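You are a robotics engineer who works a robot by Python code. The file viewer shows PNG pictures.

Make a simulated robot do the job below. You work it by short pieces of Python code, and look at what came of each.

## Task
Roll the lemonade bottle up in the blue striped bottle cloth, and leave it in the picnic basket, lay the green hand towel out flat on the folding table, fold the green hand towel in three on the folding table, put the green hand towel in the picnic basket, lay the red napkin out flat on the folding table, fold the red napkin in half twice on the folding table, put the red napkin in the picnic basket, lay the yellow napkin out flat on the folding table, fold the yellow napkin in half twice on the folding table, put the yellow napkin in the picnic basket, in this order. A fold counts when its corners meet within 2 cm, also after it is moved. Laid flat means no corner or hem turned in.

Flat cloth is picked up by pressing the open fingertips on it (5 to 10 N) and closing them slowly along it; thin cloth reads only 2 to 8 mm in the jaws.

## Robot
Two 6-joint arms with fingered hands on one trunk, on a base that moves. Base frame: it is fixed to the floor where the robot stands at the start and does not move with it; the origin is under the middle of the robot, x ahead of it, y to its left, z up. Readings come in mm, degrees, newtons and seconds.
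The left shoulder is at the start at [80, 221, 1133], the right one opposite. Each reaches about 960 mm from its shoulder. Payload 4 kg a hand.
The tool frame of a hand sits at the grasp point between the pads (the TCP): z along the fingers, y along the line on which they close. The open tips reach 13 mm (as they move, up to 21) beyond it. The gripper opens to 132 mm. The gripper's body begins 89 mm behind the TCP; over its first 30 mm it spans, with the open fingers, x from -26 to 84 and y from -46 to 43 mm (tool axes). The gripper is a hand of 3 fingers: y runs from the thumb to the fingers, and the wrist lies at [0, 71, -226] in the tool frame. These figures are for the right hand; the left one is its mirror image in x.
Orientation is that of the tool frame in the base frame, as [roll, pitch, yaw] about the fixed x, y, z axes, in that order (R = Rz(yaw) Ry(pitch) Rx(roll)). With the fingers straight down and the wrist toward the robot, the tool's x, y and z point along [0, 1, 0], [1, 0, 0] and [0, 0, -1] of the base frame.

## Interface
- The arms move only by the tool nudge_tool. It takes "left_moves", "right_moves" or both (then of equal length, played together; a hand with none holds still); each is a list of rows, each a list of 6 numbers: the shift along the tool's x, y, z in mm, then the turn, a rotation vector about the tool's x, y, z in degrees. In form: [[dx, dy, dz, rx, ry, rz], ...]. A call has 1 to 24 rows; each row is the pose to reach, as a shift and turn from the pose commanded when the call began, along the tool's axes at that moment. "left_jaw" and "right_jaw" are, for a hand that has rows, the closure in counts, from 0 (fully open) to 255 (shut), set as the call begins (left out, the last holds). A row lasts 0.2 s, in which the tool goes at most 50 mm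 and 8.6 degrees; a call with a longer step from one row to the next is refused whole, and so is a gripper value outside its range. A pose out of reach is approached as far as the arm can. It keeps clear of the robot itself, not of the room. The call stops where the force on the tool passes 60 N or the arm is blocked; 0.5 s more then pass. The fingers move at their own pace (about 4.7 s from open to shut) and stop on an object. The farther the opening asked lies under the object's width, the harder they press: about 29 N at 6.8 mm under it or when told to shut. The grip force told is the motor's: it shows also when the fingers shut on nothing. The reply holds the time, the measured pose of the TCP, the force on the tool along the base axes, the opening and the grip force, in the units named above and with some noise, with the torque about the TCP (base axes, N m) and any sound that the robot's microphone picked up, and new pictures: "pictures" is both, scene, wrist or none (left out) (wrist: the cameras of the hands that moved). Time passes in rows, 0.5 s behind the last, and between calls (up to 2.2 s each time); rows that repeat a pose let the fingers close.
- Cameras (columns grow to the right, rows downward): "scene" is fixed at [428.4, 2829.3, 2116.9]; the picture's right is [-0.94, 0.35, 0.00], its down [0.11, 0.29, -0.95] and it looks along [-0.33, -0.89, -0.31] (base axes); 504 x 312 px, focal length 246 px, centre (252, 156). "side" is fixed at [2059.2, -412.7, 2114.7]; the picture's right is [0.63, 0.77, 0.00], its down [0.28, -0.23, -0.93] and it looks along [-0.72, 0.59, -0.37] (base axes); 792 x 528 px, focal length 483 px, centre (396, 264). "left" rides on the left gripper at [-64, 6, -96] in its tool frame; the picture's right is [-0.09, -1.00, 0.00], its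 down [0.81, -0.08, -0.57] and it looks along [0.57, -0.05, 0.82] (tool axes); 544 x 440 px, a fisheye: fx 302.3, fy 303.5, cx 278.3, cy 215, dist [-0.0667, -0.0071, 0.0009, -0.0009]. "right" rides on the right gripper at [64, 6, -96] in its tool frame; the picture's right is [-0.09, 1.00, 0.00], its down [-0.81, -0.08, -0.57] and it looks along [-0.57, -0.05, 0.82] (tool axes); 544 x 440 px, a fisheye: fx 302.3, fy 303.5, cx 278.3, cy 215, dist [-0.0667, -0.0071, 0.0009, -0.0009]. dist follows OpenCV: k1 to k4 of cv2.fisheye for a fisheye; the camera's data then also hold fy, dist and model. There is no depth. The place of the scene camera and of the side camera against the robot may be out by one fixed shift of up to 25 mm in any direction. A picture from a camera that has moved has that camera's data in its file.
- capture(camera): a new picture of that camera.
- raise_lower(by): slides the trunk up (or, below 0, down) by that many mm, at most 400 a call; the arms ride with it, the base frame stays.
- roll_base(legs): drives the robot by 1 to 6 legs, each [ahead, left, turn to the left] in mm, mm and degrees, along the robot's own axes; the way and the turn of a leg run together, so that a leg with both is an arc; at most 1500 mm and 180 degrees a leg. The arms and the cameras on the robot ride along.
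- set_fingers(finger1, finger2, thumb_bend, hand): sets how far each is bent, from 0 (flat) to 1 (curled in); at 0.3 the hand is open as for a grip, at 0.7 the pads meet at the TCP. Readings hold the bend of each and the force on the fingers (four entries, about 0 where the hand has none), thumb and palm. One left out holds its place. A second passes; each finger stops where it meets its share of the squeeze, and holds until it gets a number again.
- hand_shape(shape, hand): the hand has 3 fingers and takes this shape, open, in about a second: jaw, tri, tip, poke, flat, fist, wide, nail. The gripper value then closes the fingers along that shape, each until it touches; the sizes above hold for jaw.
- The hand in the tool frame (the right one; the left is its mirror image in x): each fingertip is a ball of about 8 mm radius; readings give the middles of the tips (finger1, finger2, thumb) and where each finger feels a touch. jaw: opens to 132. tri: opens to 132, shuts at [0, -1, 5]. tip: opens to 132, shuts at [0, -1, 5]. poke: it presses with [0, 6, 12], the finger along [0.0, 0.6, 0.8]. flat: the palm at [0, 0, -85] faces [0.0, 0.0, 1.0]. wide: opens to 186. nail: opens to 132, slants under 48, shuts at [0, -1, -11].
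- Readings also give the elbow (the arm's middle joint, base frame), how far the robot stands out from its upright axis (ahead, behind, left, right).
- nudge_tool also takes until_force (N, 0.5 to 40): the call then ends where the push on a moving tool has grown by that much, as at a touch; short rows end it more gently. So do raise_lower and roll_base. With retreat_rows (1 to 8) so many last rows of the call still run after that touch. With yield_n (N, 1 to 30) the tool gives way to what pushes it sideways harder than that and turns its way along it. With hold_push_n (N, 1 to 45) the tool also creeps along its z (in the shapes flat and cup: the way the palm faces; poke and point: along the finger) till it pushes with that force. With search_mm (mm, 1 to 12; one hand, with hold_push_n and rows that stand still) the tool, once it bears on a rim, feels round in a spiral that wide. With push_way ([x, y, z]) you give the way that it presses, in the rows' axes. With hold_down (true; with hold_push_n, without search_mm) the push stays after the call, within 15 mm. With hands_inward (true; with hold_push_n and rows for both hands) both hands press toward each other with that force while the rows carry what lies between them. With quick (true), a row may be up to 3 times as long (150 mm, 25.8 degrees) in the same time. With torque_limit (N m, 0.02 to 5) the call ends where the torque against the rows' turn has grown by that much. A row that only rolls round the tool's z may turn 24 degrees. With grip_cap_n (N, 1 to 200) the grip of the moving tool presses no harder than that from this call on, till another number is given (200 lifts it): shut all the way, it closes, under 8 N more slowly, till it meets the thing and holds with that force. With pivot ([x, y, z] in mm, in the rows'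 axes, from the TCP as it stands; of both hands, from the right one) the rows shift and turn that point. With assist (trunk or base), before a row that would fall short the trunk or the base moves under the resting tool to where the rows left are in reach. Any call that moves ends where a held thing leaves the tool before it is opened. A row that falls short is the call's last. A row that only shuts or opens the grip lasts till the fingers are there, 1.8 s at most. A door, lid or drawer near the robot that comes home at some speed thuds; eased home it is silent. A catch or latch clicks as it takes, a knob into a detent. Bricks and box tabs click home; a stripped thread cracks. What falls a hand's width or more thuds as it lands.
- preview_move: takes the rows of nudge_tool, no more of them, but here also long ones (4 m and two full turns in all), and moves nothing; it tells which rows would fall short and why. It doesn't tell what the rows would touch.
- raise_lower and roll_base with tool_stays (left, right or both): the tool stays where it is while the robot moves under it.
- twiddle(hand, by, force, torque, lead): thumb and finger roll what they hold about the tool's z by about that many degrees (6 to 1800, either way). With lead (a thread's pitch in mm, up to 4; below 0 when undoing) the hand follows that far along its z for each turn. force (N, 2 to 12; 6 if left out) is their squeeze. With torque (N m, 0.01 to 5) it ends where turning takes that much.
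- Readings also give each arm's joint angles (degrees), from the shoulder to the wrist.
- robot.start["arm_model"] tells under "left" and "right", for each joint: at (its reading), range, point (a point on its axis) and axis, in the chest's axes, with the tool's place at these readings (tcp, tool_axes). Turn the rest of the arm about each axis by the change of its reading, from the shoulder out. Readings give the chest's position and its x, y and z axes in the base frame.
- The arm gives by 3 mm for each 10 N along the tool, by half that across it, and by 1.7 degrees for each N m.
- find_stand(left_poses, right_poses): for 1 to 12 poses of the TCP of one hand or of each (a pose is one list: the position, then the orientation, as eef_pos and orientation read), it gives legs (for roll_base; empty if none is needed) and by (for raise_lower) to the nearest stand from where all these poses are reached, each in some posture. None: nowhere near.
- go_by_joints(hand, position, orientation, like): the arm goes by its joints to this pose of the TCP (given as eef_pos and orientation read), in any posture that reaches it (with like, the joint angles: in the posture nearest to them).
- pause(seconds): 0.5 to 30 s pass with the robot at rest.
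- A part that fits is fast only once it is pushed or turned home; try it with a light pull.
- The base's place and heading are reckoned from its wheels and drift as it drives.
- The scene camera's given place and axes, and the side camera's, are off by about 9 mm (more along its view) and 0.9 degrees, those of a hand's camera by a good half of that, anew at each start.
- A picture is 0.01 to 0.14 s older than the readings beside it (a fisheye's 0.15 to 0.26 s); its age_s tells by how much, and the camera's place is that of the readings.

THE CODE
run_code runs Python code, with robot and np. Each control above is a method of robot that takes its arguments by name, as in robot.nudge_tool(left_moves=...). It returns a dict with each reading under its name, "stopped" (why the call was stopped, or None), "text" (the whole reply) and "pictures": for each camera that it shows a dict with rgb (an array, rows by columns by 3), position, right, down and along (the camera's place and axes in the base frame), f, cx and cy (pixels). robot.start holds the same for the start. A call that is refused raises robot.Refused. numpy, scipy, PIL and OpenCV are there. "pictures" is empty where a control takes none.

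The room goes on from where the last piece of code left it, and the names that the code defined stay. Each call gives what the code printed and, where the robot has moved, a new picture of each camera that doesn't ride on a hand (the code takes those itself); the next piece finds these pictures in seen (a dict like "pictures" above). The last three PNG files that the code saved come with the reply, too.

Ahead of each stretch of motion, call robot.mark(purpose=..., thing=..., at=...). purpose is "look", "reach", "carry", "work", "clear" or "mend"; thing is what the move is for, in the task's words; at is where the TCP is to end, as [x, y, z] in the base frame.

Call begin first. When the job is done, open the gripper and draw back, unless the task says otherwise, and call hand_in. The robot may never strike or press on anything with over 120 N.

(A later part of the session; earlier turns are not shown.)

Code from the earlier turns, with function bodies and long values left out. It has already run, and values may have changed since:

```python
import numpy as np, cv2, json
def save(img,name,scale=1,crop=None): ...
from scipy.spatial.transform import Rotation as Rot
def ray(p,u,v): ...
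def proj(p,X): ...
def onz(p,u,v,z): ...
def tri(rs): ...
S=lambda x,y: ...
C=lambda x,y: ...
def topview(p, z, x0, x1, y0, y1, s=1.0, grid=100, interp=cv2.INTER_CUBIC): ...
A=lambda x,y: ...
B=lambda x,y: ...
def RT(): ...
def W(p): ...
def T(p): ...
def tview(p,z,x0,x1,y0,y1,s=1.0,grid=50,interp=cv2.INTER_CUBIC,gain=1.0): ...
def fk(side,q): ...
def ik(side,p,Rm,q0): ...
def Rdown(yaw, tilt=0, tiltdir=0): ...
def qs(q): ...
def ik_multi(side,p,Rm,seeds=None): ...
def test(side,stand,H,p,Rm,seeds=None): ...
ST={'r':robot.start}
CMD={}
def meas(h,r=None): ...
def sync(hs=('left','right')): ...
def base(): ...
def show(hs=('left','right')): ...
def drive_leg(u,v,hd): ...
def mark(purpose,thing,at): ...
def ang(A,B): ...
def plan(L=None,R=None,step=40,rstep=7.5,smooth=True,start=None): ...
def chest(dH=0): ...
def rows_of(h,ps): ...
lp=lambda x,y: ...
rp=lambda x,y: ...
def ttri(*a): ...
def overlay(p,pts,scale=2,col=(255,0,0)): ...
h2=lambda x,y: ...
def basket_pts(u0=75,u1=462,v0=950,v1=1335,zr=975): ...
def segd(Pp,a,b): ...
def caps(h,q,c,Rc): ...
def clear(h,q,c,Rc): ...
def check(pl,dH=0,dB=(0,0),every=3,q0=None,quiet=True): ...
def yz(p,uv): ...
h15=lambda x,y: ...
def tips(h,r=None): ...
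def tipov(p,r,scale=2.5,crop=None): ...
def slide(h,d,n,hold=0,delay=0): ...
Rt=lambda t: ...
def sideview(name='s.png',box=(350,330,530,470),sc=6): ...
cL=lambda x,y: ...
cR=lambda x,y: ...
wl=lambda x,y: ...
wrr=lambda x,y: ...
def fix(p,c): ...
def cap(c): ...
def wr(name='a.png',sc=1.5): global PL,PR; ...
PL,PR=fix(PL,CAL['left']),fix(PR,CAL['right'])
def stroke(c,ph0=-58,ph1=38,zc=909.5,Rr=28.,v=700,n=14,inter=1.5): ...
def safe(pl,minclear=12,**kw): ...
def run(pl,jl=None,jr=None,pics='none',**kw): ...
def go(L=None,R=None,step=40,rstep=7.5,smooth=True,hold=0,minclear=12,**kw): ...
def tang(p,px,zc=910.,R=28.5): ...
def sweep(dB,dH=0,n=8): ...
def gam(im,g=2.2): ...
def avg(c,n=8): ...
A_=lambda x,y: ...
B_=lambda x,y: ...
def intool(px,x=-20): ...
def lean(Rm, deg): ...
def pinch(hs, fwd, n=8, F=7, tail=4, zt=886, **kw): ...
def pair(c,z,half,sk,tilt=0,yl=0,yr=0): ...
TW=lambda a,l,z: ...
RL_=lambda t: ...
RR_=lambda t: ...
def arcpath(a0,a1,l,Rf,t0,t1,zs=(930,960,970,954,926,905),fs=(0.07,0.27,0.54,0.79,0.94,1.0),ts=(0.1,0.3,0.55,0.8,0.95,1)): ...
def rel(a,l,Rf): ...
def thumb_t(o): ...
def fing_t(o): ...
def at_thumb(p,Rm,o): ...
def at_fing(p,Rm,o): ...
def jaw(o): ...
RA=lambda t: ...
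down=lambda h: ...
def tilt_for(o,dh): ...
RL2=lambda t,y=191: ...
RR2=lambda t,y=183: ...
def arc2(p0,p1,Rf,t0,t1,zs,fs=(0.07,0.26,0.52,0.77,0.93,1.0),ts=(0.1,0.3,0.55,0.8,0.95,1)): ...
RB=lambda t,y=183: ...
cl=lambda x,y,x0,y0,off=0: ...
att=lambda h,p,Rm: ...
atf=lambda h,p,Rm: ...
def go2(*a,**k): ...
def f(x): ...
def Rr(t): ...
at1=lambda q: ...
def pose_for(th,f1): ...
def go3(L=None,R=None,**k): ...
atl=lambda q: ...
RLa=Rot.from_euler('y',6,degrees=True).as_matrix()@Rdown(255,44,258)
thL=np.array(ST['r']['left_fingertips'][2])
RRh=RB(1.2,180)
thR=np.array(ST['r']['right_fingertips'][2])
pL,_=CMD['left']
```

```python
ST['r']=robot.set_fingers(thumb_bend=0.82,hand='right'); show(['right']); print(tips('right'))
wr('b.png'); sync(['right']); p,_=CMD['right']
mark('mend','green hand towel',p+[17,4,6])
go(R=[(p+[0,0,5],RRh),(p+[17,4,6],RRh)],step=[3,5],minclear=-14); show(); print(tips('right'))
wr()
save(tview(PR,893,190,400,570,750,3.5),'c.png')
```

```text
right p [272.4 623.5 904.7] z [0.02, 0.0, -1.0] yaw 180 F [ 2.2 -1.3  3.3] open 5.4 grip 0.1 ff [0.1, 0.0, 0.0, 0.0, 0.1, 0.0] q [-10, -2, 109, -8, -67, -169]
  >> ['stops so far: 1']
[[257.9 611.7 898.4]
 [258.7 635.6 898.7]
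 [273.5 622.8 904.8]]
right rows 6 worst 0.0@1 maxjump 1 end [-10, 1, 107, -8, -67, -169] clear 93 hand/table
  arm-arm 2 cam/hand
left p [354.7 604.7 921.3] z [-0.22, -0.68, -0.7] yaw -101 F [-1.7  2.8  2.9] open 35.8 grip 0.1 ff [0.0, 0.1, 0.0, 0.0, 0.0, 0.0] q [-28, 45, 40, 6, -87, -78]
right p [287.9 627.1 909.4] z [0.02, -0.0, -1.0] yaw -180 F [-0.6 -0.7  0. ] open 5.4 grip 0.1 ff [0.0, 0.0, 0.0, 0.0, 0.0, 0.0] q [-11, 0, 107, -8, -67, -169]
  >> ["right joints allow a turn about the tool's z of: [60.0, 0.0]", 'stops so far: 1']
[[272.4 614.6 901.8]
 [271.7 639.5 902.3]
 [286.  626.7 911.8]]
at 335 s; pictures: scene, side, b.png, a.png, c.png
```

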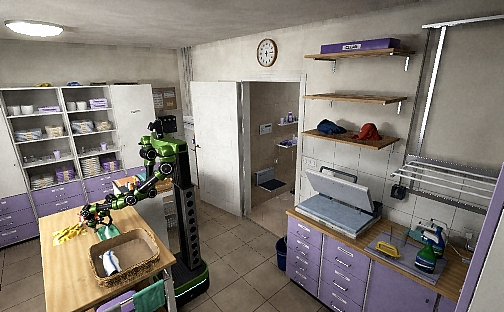

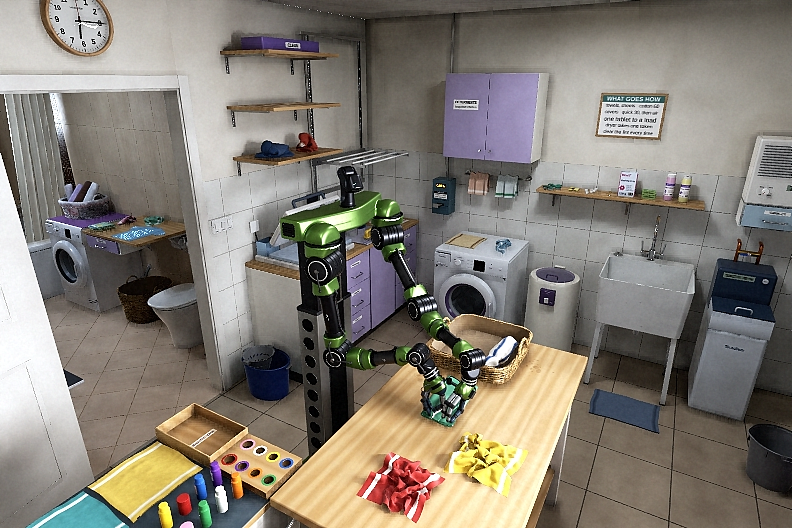

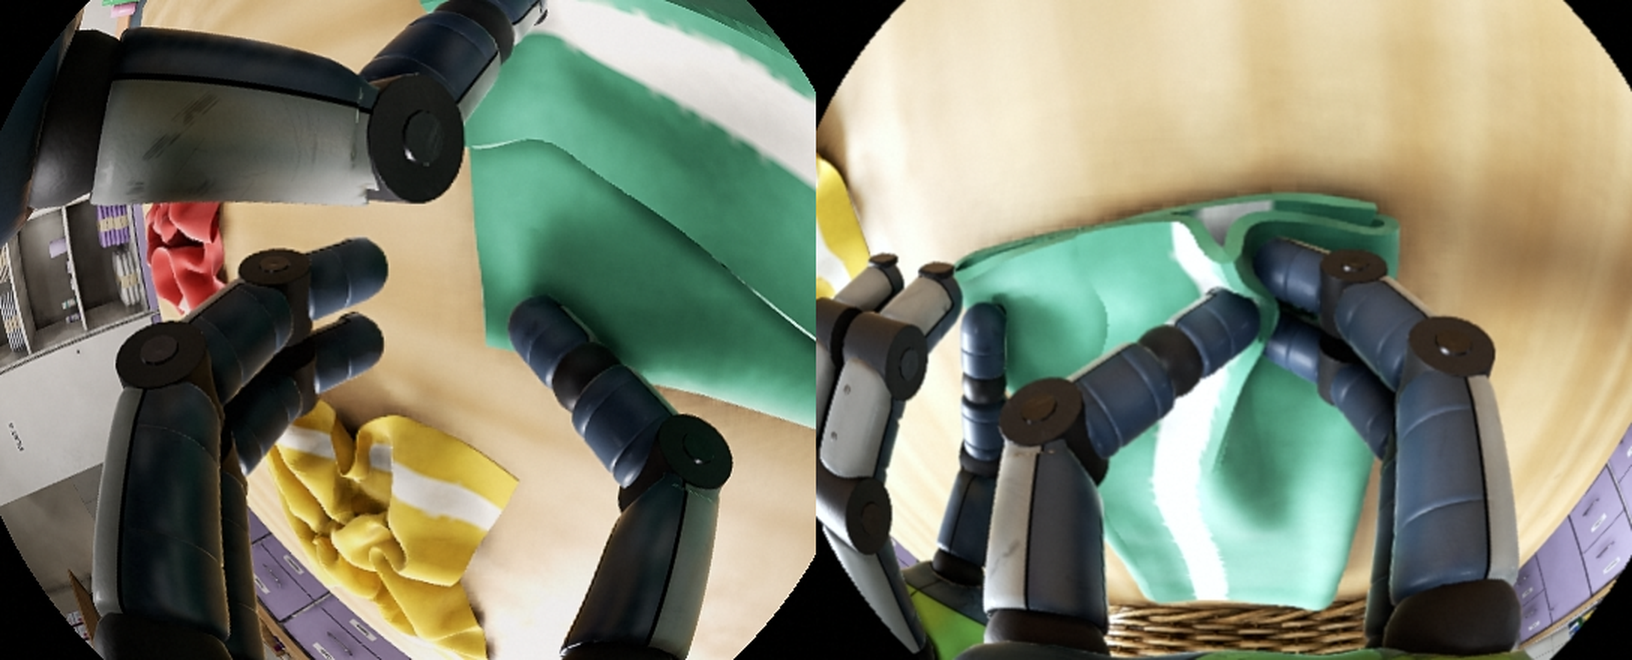

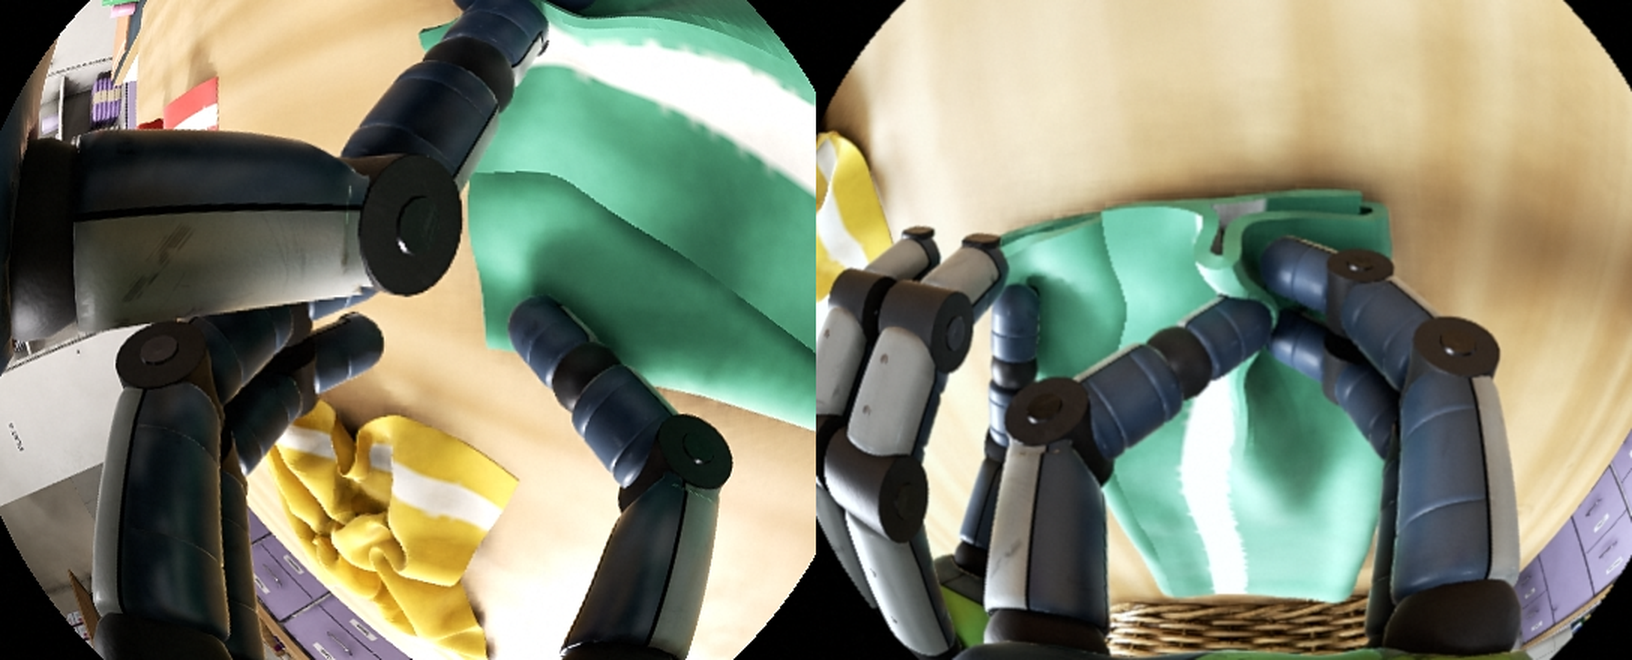

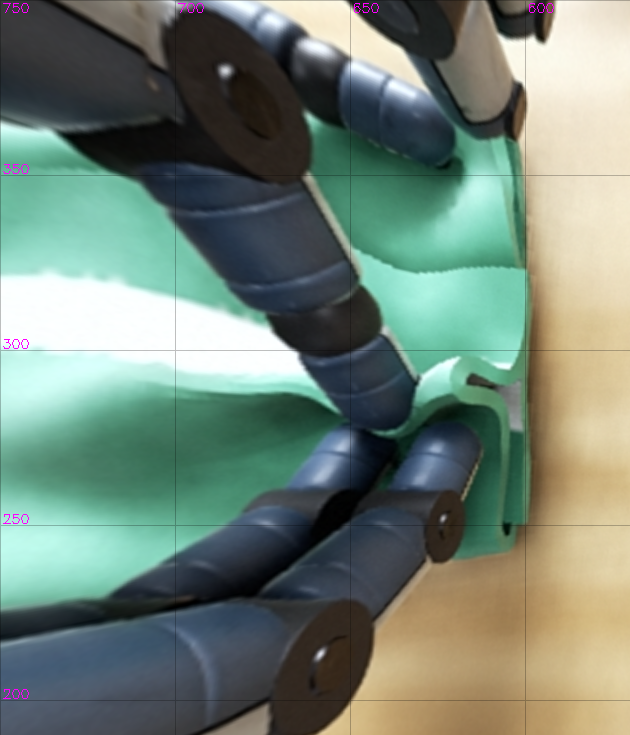

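```python
p,_=CMD['right']
mark('mend','green hand towel',p+[-1,0,11])
go(R=[(p+[-19,-4,-1],RRh)],step=7,minclear=-14)
go(R=[(p+[-19,-4,12],RRh)],step=6,minclear=-14); 
PRa=cap('right')
go(R=[(p+[-3,0,13],RRh)],step=5,minclear=-14); show(); print(tips('right'))
wr()
save(np.hstack([tview(PRa,893,190,400,570,750,3.5),tview(PR,893,190,400,570,750,3.5)]),'c.png')
```

```text
right rows 3 worst 0.0@2 maxjump 1 end [-10, -2, 110, -8, -67, -169] clear 95 hand/table
  arm-arm 6 cam/hand
right rows 3 worst 0.0@1 maxjump 1 end [-10, -2, 112, -8, -70, -169] clear 99 hand/table
  arm-arm 15 cam/hand
right rows 4 worst 0.0@2 maxjump 1 end [-10, 1, 109, -8, -69, -169] clear 108 hand/table
  arm-arm 8 cam/hand
left p [354.8 604.7 921.3] z [-0.22, -0.68, -0.7] yaw -101 F [-2.   2.8  2.9] open 35.8 grip 0.1 ff [0.1, 0.0, 0.0, 0.0, 0.0, 0.1] q [-28, 45, 40, 6, -87, -78]
right p [285.  627.5 922.3] z [0.02, -0.0, -1.0] yaw -180 F [-0.2 -0.7 -0.6] open 5.4 grip 0.2 ff [0.1, 0.1, 0.0, 0.1, 0.0, 0.0] q [-11, 0, 110, -8, -69, -169]
  >> ["right joints allow a turn about the tool's z of: [60.0, 0.0]", 'stops so far: 1']
[[269.6 615.  914.7]
 [268.9 639.9 915.2]
 [283.2 627.2 924.7]]
at 339 s; pictures: scene, side, a.png, c.png
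```

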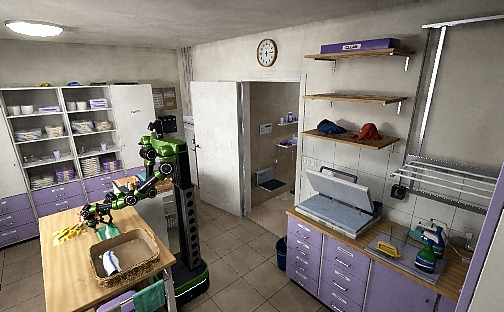

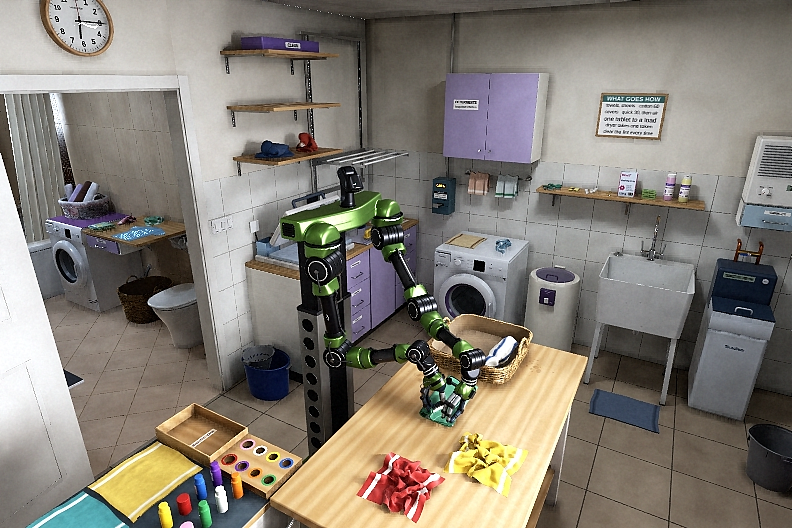

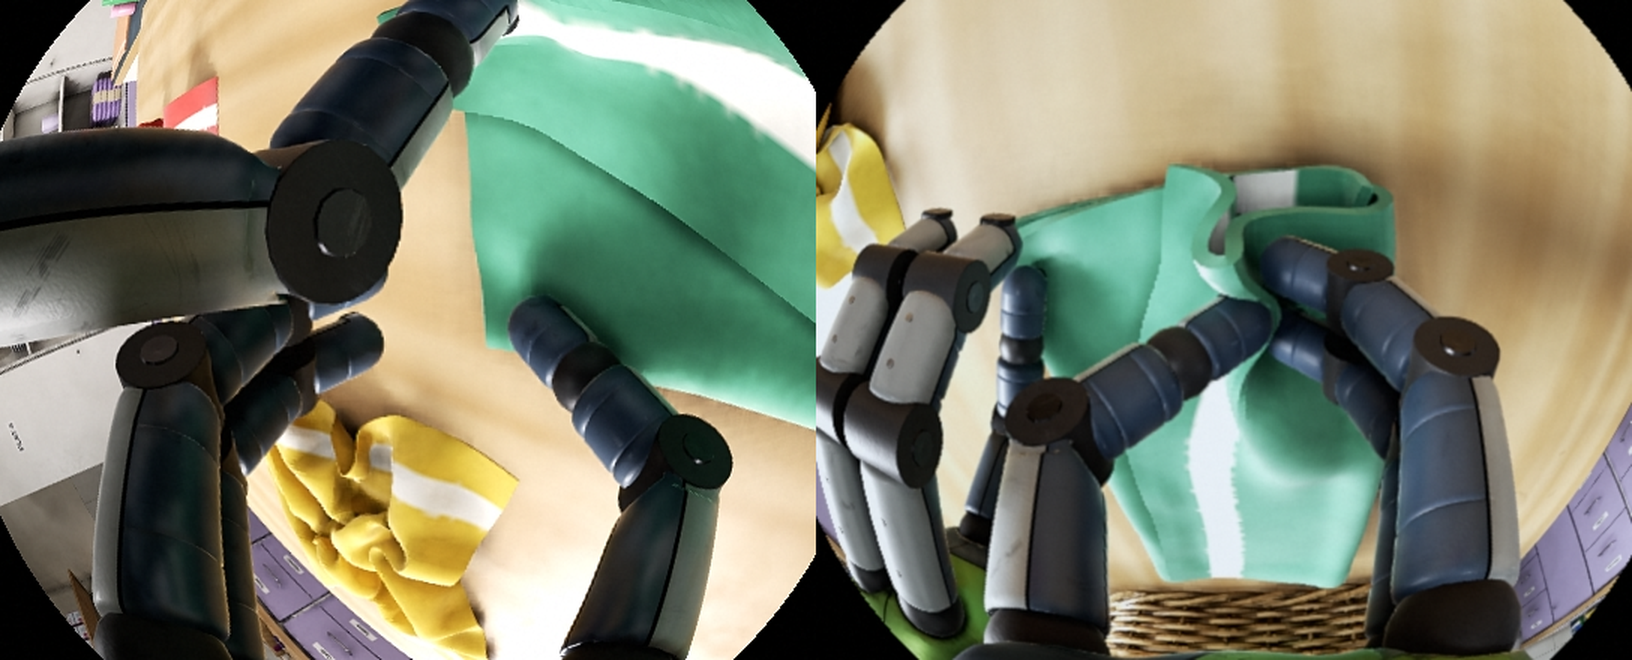

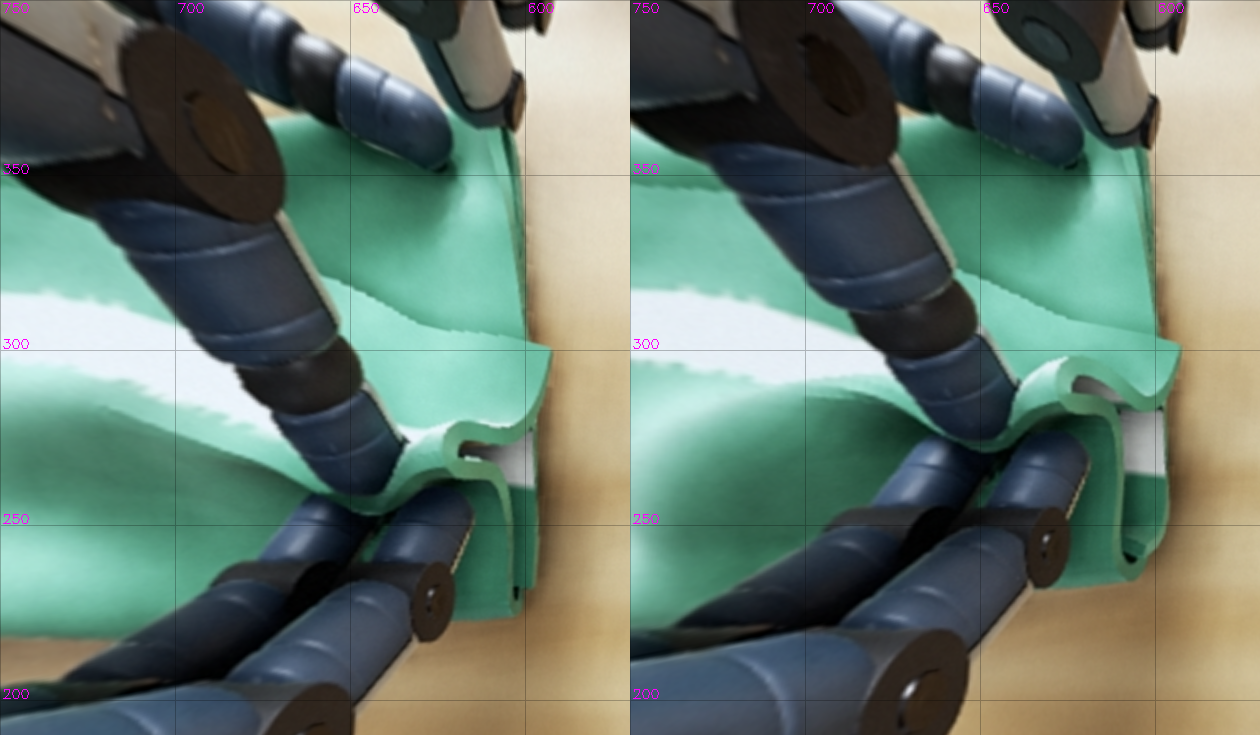

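```python
sync(['left']); pL,_=CMD['left']
mark('clear','green hand towel',[295,835,965])
go3(L=[(pL+[3,6,10],RLa),(pL+[5,70,35],RLa),((295,835,965),Rdown(268,8,268))],step=[6,22,35],minclear=-14)
p,_=CMD['right']
mark('mend','green hand towel',p+[9,1,-15])
go(R=[(p+[9,1,-3],RRh),(p+[9,1,-15.5],RRh)],step=4,minclear=-14); show(); print(tips('right'))
wr()
save(tview(PR,893,190,400,570,750,3.5),'c.png')
```

```text
left rows 11 worst 25.1@10 maxjump 8 end [-23, 20, 91, -34, -115, -84] clear 68 elbow/basket
  arm-arm 10 cam/hand
Traceback (most recent call last):
  File "code122", line 3, in <module>
    go3(L=[(pL+[3,6,10],RLa),(pL+[5,70,35],RLa),((295,835,965),Rdown(268,8,268))],step=[6,22,35],minclear=-14)
    ~~~^^^^^^^^^^^^^^^^^^^^^^^^^^^^^^^^^^^^^^^^^^^^^^^^^^^^^^^^^^^^^^^^^^^^^^^^^^^^^^^^^^^^^^^^^^^^^^^^^^^^^^^
  File "code107", line 5, in go3
    try: return go(L,R,**k)
                ~~^^^^^^^^^
  File "code32", line 33, in go
    return run(safe(pl,minclear),**kw)
               ~~~~^^^^^^^^^^^^^
  File "code32", line 11, in safe
    if float(w[w.index('worst')+1].split('@')[0])>2.5 or float(w[w.index('clear')+1])<minclear or float(w[w.index('maxjump')+1])>28: raise RuntimeError('plan not ok')
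                                                                                                                                     ^^^^^^^^^^^^^^^^^^^^^^^^^^^^^^^^^
RuntimeError: plan not ok
at 339 s; pictures: none, as the robot has not moved
```

```python
mark('clear','green hand towel',[350,770,965])
go3(L=[(pL+[3,6,10],RLa),(pL+[5,70,33],RLa),((350,770,965),Rdown(262,28,262))],step=[6,22,35],minclear=-14)
p,_=CMD['right']
mark('mend','green hand towel',p+[9,1,-15])
go(R=[(p+[9,1,-3],RRh),(p+[9,1,-15.5],RRh)],step=4,minclear=-14); show(); print(tips('right'))
wr()
save(tview(PR,893,190,400,570,750,3.5),'c.png')
```

```text
left rows 8 worst 0.0@5 maxjump 8 end [-20, 29, 79, -12, -110, -82] clear 75 elbow/basket
  arm-arm 10 cam/hand
right rows 6 worst 0.0@5 maxjump 1 end [-10, 2, 106, -8, -67, -169] clear 93 hand/table
  arm-arm 104 fore/fore
left p [348.7 770.  963.4] z [-0.06, -0.47, -0.88] yaw -98 F [-0.6  1.1 -0.4] open 37.9 grip 0.1 ff [0.0, 0.0, 0.0, 0.1, 0.0, 0.1] q [-20, 28, 80, -12, -110, -82]
right p [294.6 628.4 907.8] z [0.02, -0.0, -1.0] yaw -180 F [-0.7 -0.6  2.5] open 5.3 grip 0.0 ff [0.1, 0.0, 0.1, 0.0, 0.1, 0.0] q [-11, 2, 106, -8, -67, -169]
  >> ["right joints allow a turn about the tool's z of: [90.0, 0.0]", 'stops so far: 1']
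[[279.2 615.9 900.2]
 [278.5 640.8 900.7]
 [292.8 628.  910.2]]
at 343 s; pictures: scene, side, a.png, c.png
```

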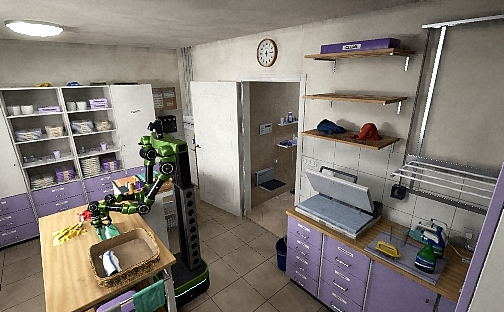

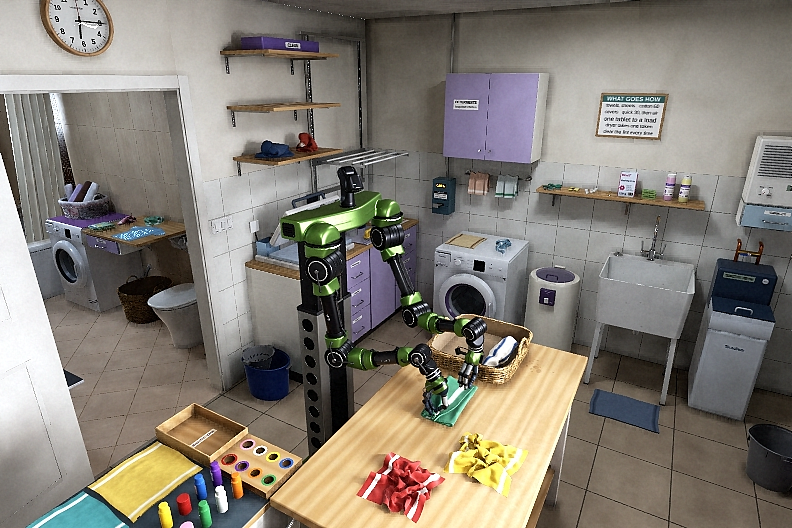

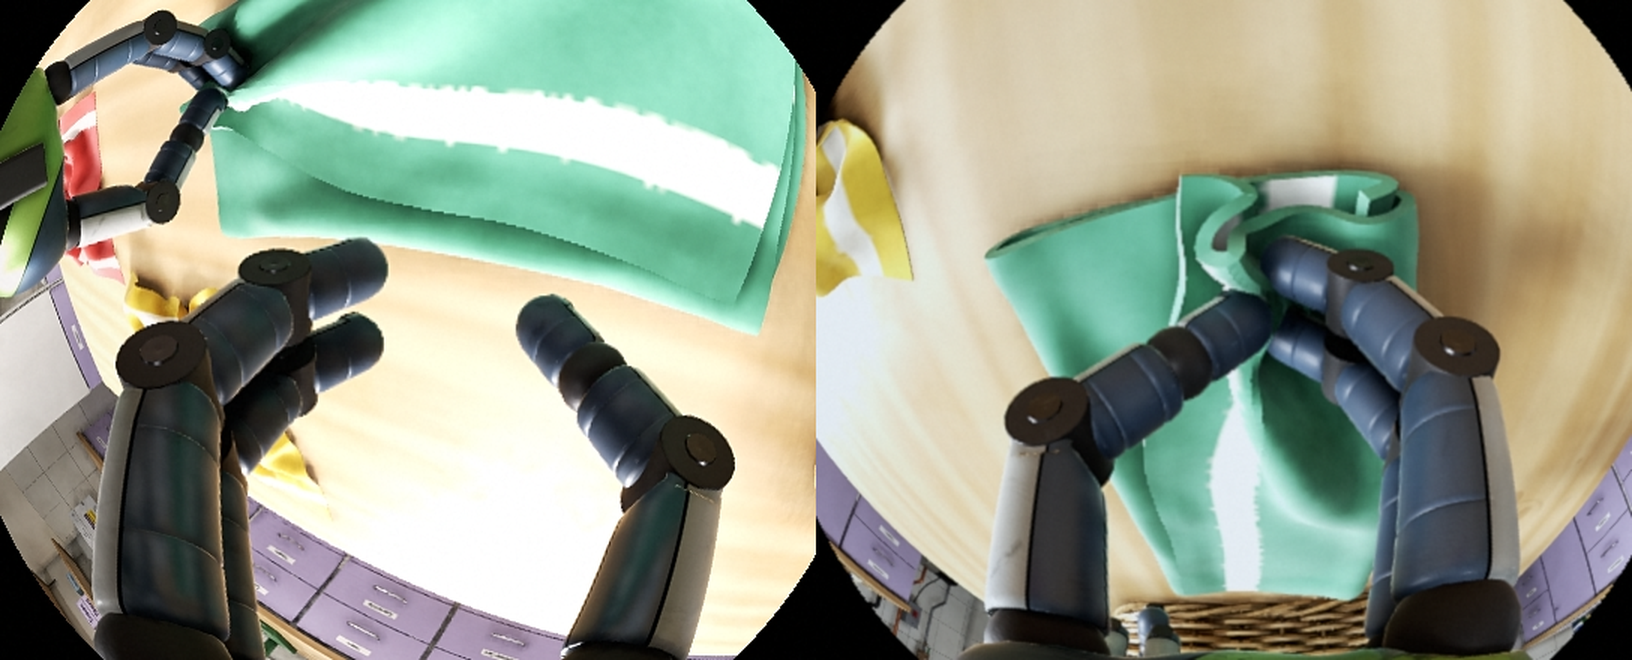

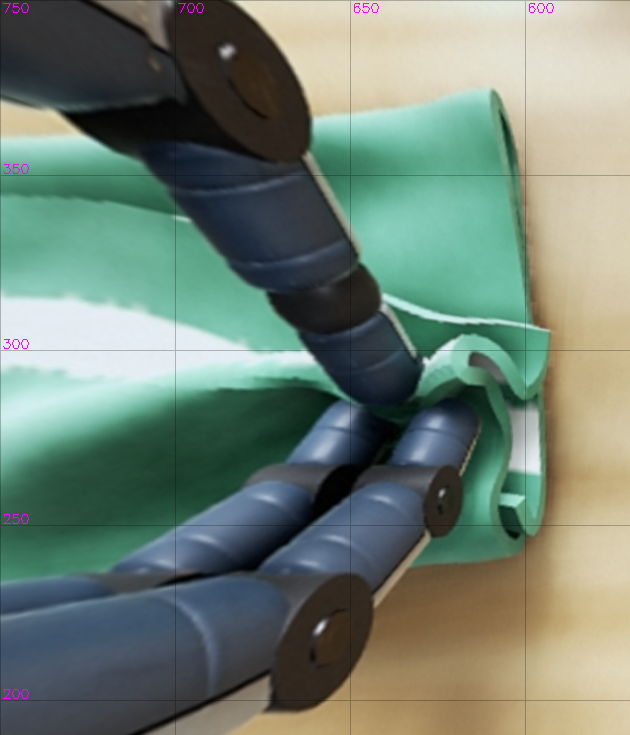

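```python
sync(['right']); p,_=CMD['right']
mark('mend','green hand towel',p+[-11,-1,-1])
go(R=[(p+[-1,0,8],RRh),(p+[-11,-1,8],RRh),(p+[-11,-1,-2.5],RRh)],step=[4,5,4],smooth=False,minclear=-14); show(['right']); print(tips('right'))
PRa=cap('right')
ST['r']=robot.set_fingers(thumb_bend=0.3,hand='right'); show(['right']); print(tips('right'))
wr()
save(np.hstack([tview(PRa,893,190,400,570,750,3.5),tview(PR,893,190,400,570,750,3.5)]),'c.png')
```

```text
right rows 7 worst 0.0@5 maxjump 1 end [-10, 0, 107, -8, -66, -169] clear 90 hand/table
  arm-arm 105 fore/fore
right p [283.6 627.3 905.7] z [0.02, -0.0, -1.0] yaw -180 F [0.2 0.2 3.5] open 5.3 grip 0.0 ff [0.0, 0.0, 0.1, 0.0, 0.0, 0.0] q [-11, 0, 108, -8, -67, -168]
  >> ["right joints allow a turn about the tool's z of: [90.0, 0.0]", 'stops so far: 1']
[[268.1 614.8 898.1]
 [267.4 639.7 898.6]
 [281.7 627.  908.1]]
right p [283.  627.5 903.8] z [0.02, 0.0, -1.0] yaw 180 F [-0.7 -0.3  0.9] open 69.6 grip 0.0 ff [0.0, 0.0, 0.1, 0.1, 0.1, 0.1] q [-10, 0, 107, -8, -66, -168]
  >> ['stops so far: 1']
[[271.6 615.6 899.8]
 [272.  639.2 898.8]
 [356.1 627.4 900.4]]
at 346 s; pictures: scene, side, a.png, c.png
```

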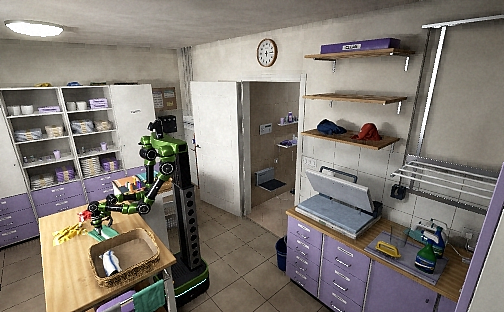

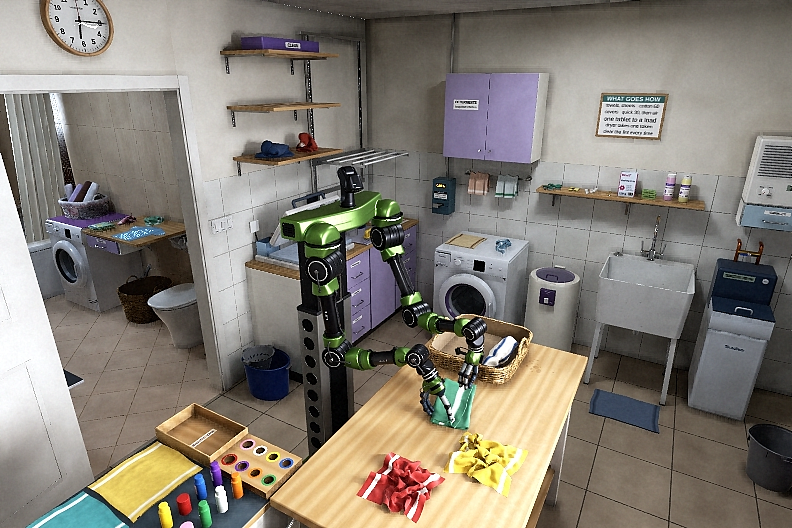

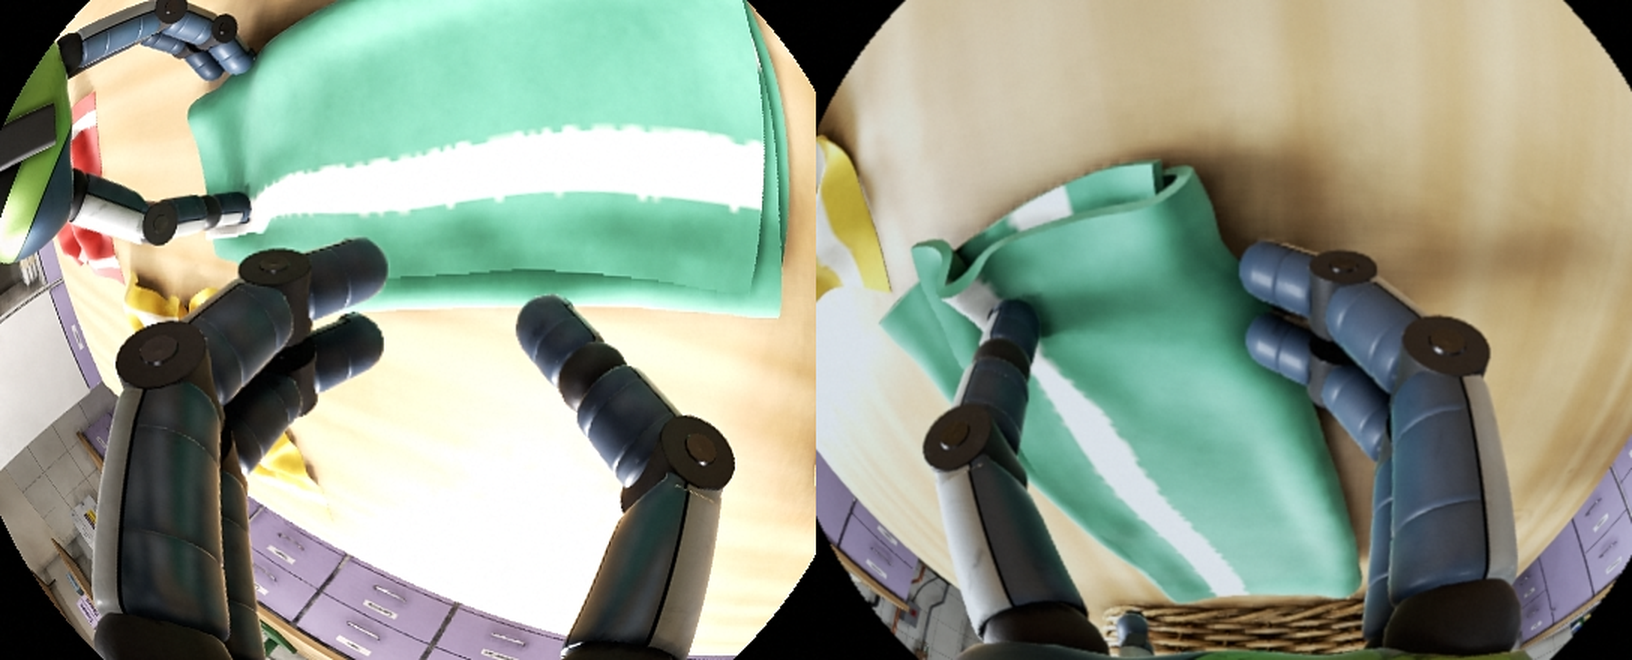

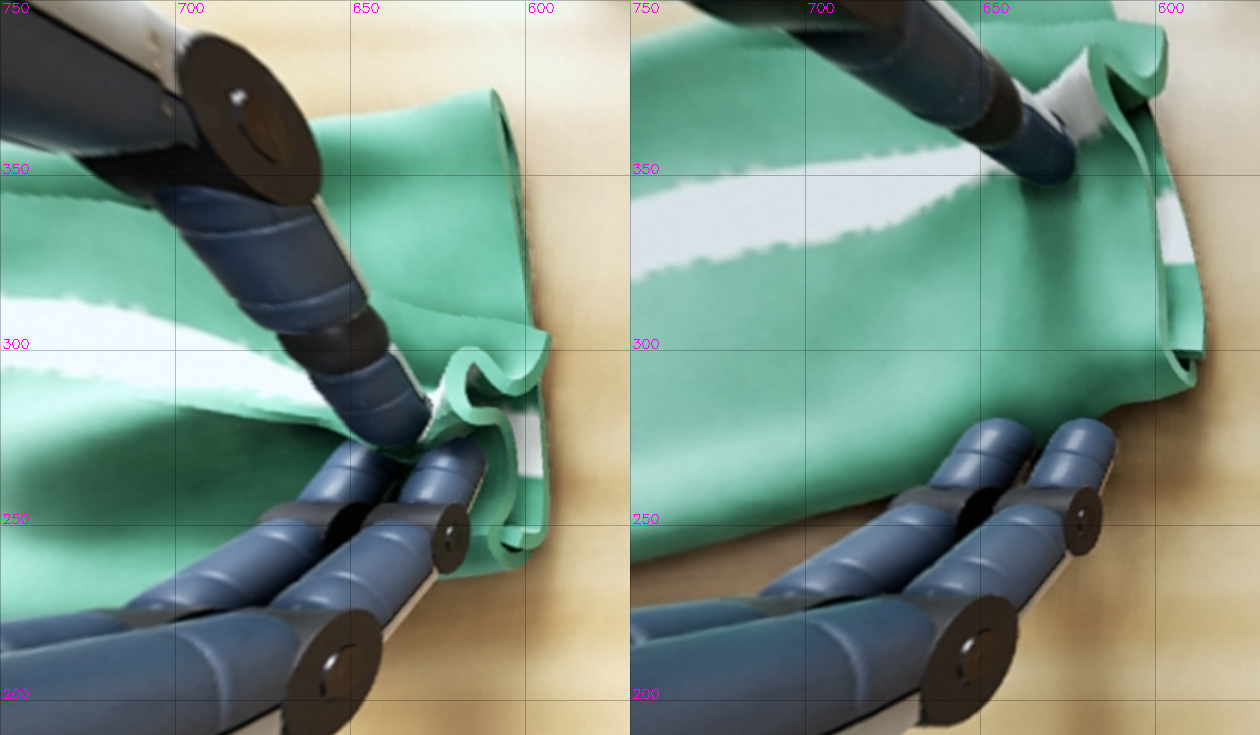

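```python
sync(['right']); p,_=CMD['right']
mark('mend','green hand towel',p+[35,0,35])
go3(R=[(p+[0,0,18],RRh),(p+[35,0,35],RRh)],step=[6,14],minclear=-14); show(['right']); print(tips('right'))
wr()
im=np.hstack([tview(PL,893,190,460,570,910,2.3),tview(PR,893,190,460,570,910,2.3)]); save(im,'c.png')
```

```text
right rows 6 worst 0.0@1 maxjump 3 end [-10, 6, 106, -7, -71, -170] clear 95 hand/table
  arm-arm 95 fore/fore
STOPPED stopped in row 4 (right hand): the held thing left the tool; the commanded pose is now the measured one
left p [348.8 770.  963.3] z [-0.06, -0.47, -0.88] yaw -98 F [-0.7  1.2 -0.6] open 37.9 grip 0.0 ff [0.0, 0.0, 0.1, 0.0, 0.0, 0.0] q [-20, 28, 80, -12, -110, -82]
right p [284.8 626.9 922.5] z [0.02, -0.0, -1.0] yaw -180 F [ 0.1 -1.3 -0.2] open 72.2 grip 0.1 ff [0.1, 0.0, 0.0, 0.0, 0.0, 0.1] q [-11, 0, 110, -8, -69, -169]
  >> ["right joints allow a turn about the tool's z of: [90.0, 0.0]", 'stops so far: 1', 'stopped in row 4 (right hand): the held thing left the tool; the commanded pose is now the measured one']
right rows 3 worst 0.0@1 maxjump 2 end [-10, 6, 106, -7, -71, -170] clear 113 hand/table
  arm-arm 95 fore/fore
right p [317.6 627.5 938.9] z [0.02, -0.0, -1.0] yaw -180 F [-0.4 -0.8 -0.2] open 72.2 grip 0.1 ff [0.0, 0.1, 0.0, 0.0, 0.0, 0.0] q [-10, 6, 106, -7, -71, -170]
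  >> ["right joints allow a turn about the tool's z of: [90.0, 0.0]", 'stops so far: 1']
[[306.3 615.6 934.9]
 [306.6 639.2 933.8]
 [393.  627.1 936.4]]
at 348 s; pictures: scene, side, a.png, c.png
```

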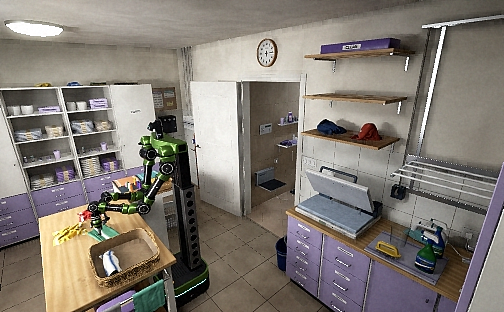

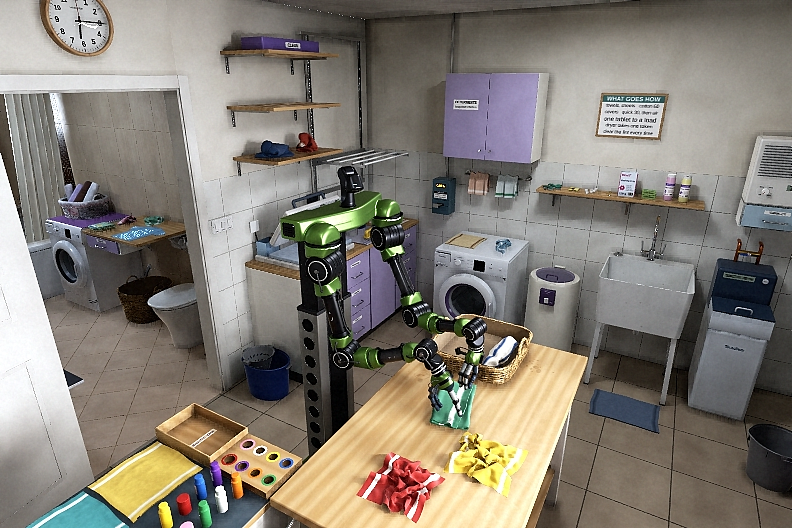

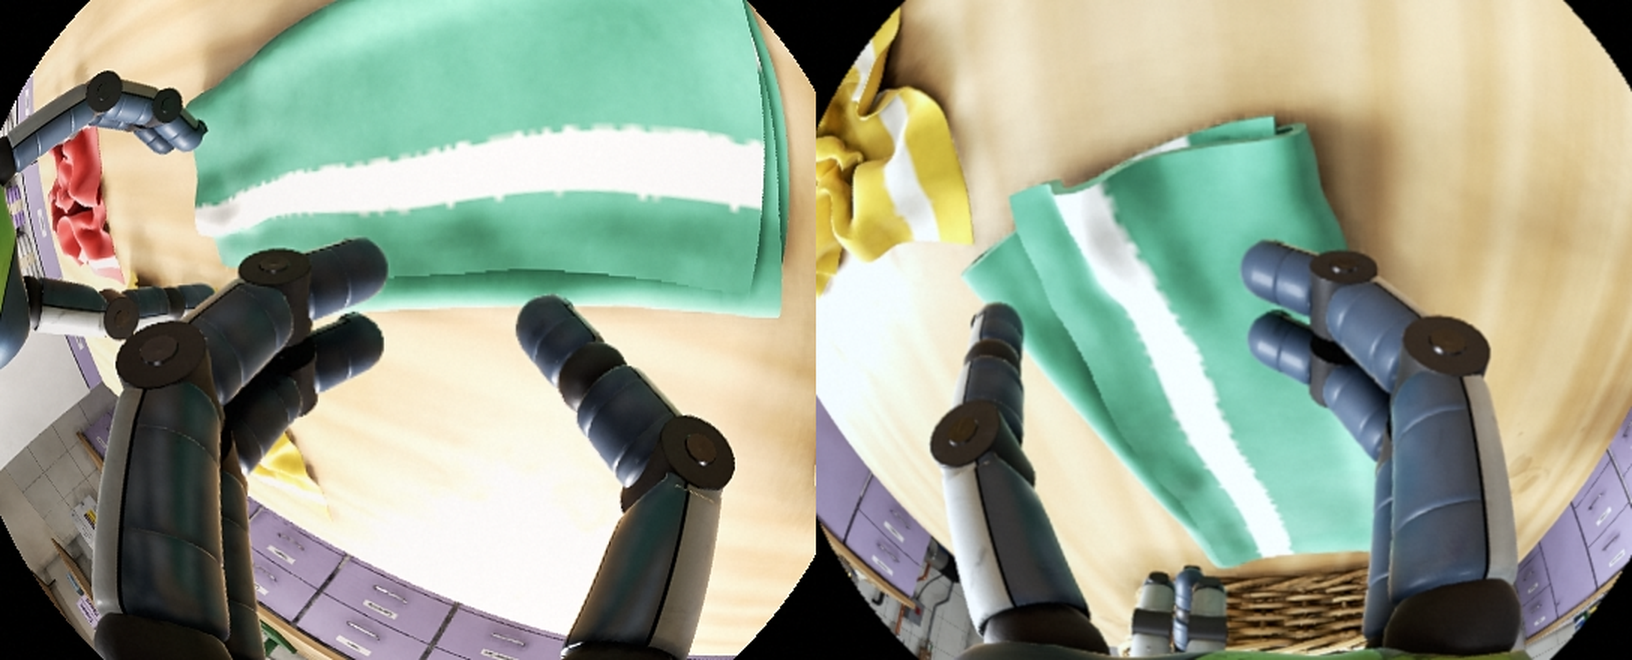

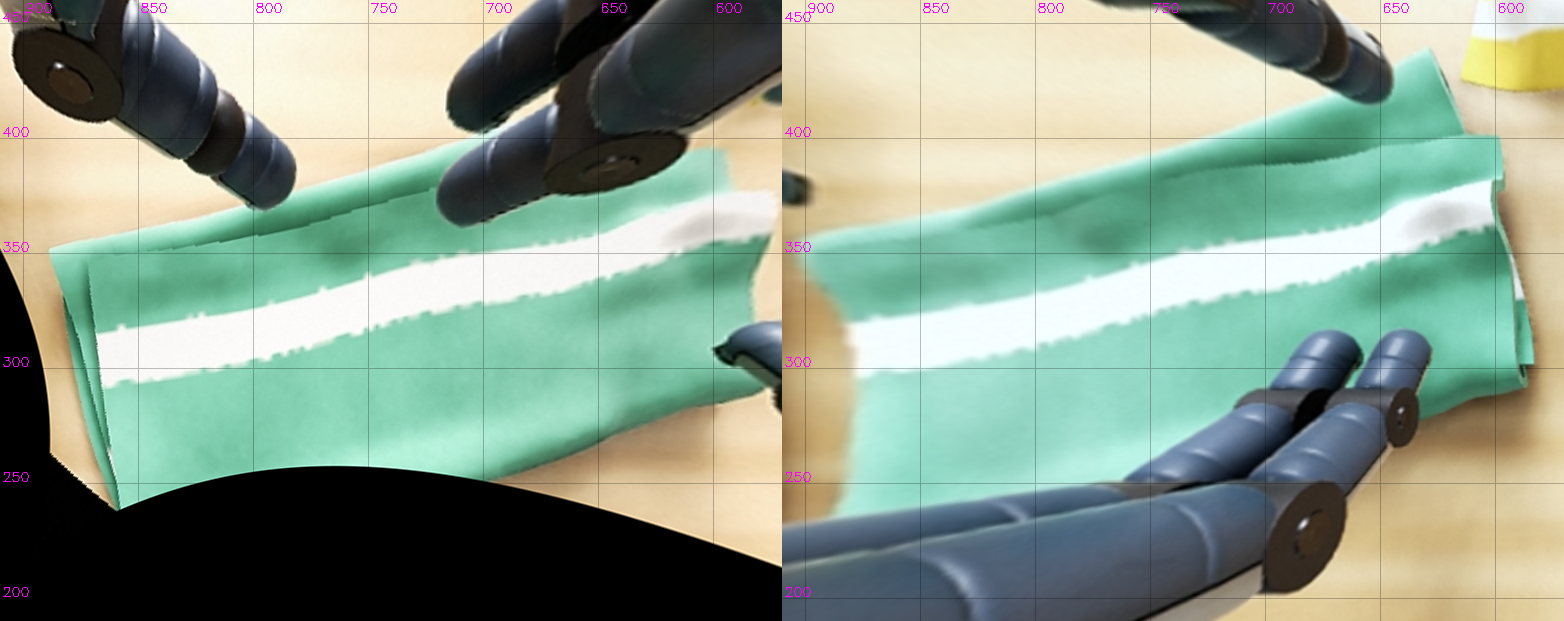

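```python
A=avg('right',10); B=avg('left',10)
save(np.hstack([A[70:230,80:250],B[50:210,100:270]]),'b.png',5)
save(avg('side',16),'s.png',12,(420,395,490,440))
```

```text
at 348 s; pictures: b.png, s.png
```

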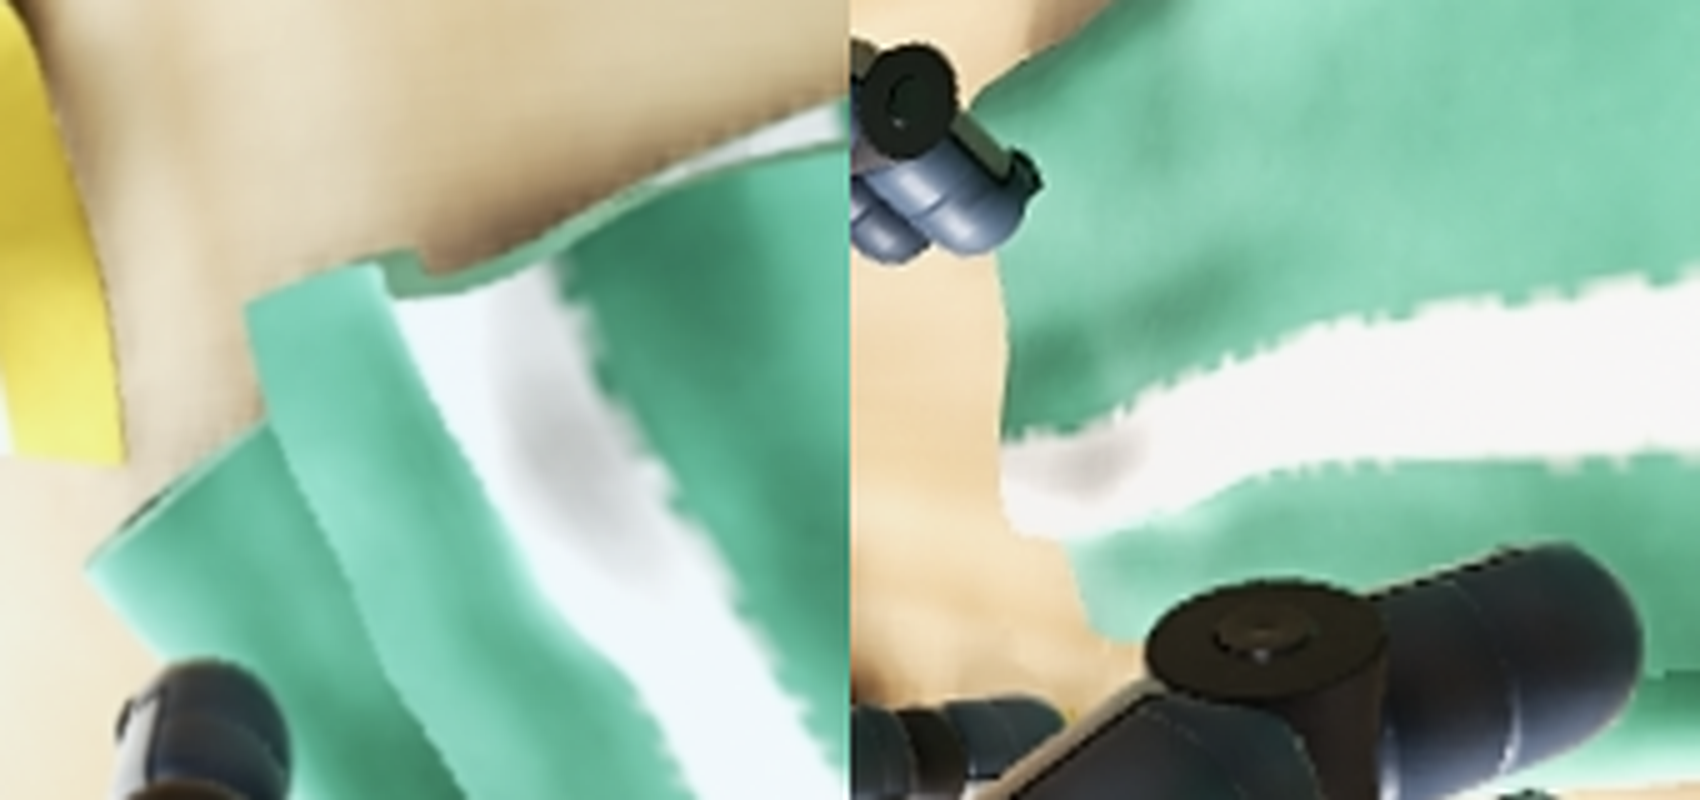

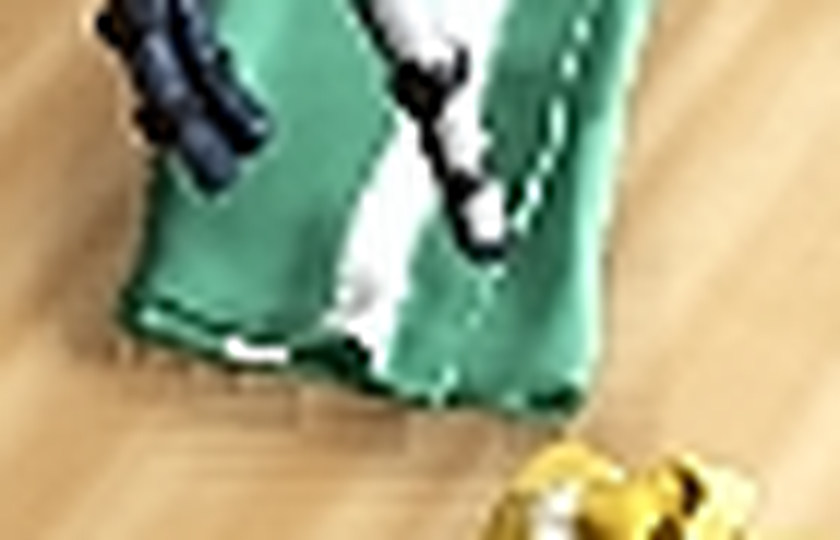

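```python
c5=lambda x,y,x0,y0,off=0:((x-off+0.5)/5-0.5+x0,(y+0.5)/5-0.5+y0)
for nm,a_,b_ in [('crest',(400,300),(1012,525)),('stripe',(550,262),(1003,442)),('corner',(245,303),(1105,640))]:
    print(nm,ttri((PR,c5(*a_,80,70)),(PL,c5(*b_,100,50,850))))
save(tview(PR,900,280,450,570,700,5,grid=10),'c.png')
```

```text
crest (array([370. , 596.7, 908.5]), array([2.6, 2.6]))
stripe (array([354.8, 596.1, 906.6]), array([2.3, 2.3]))
corner (array([398.5, 598. , 892.9]), array([1.8, 1.8]))
at 348 s; pictures: c.png
```

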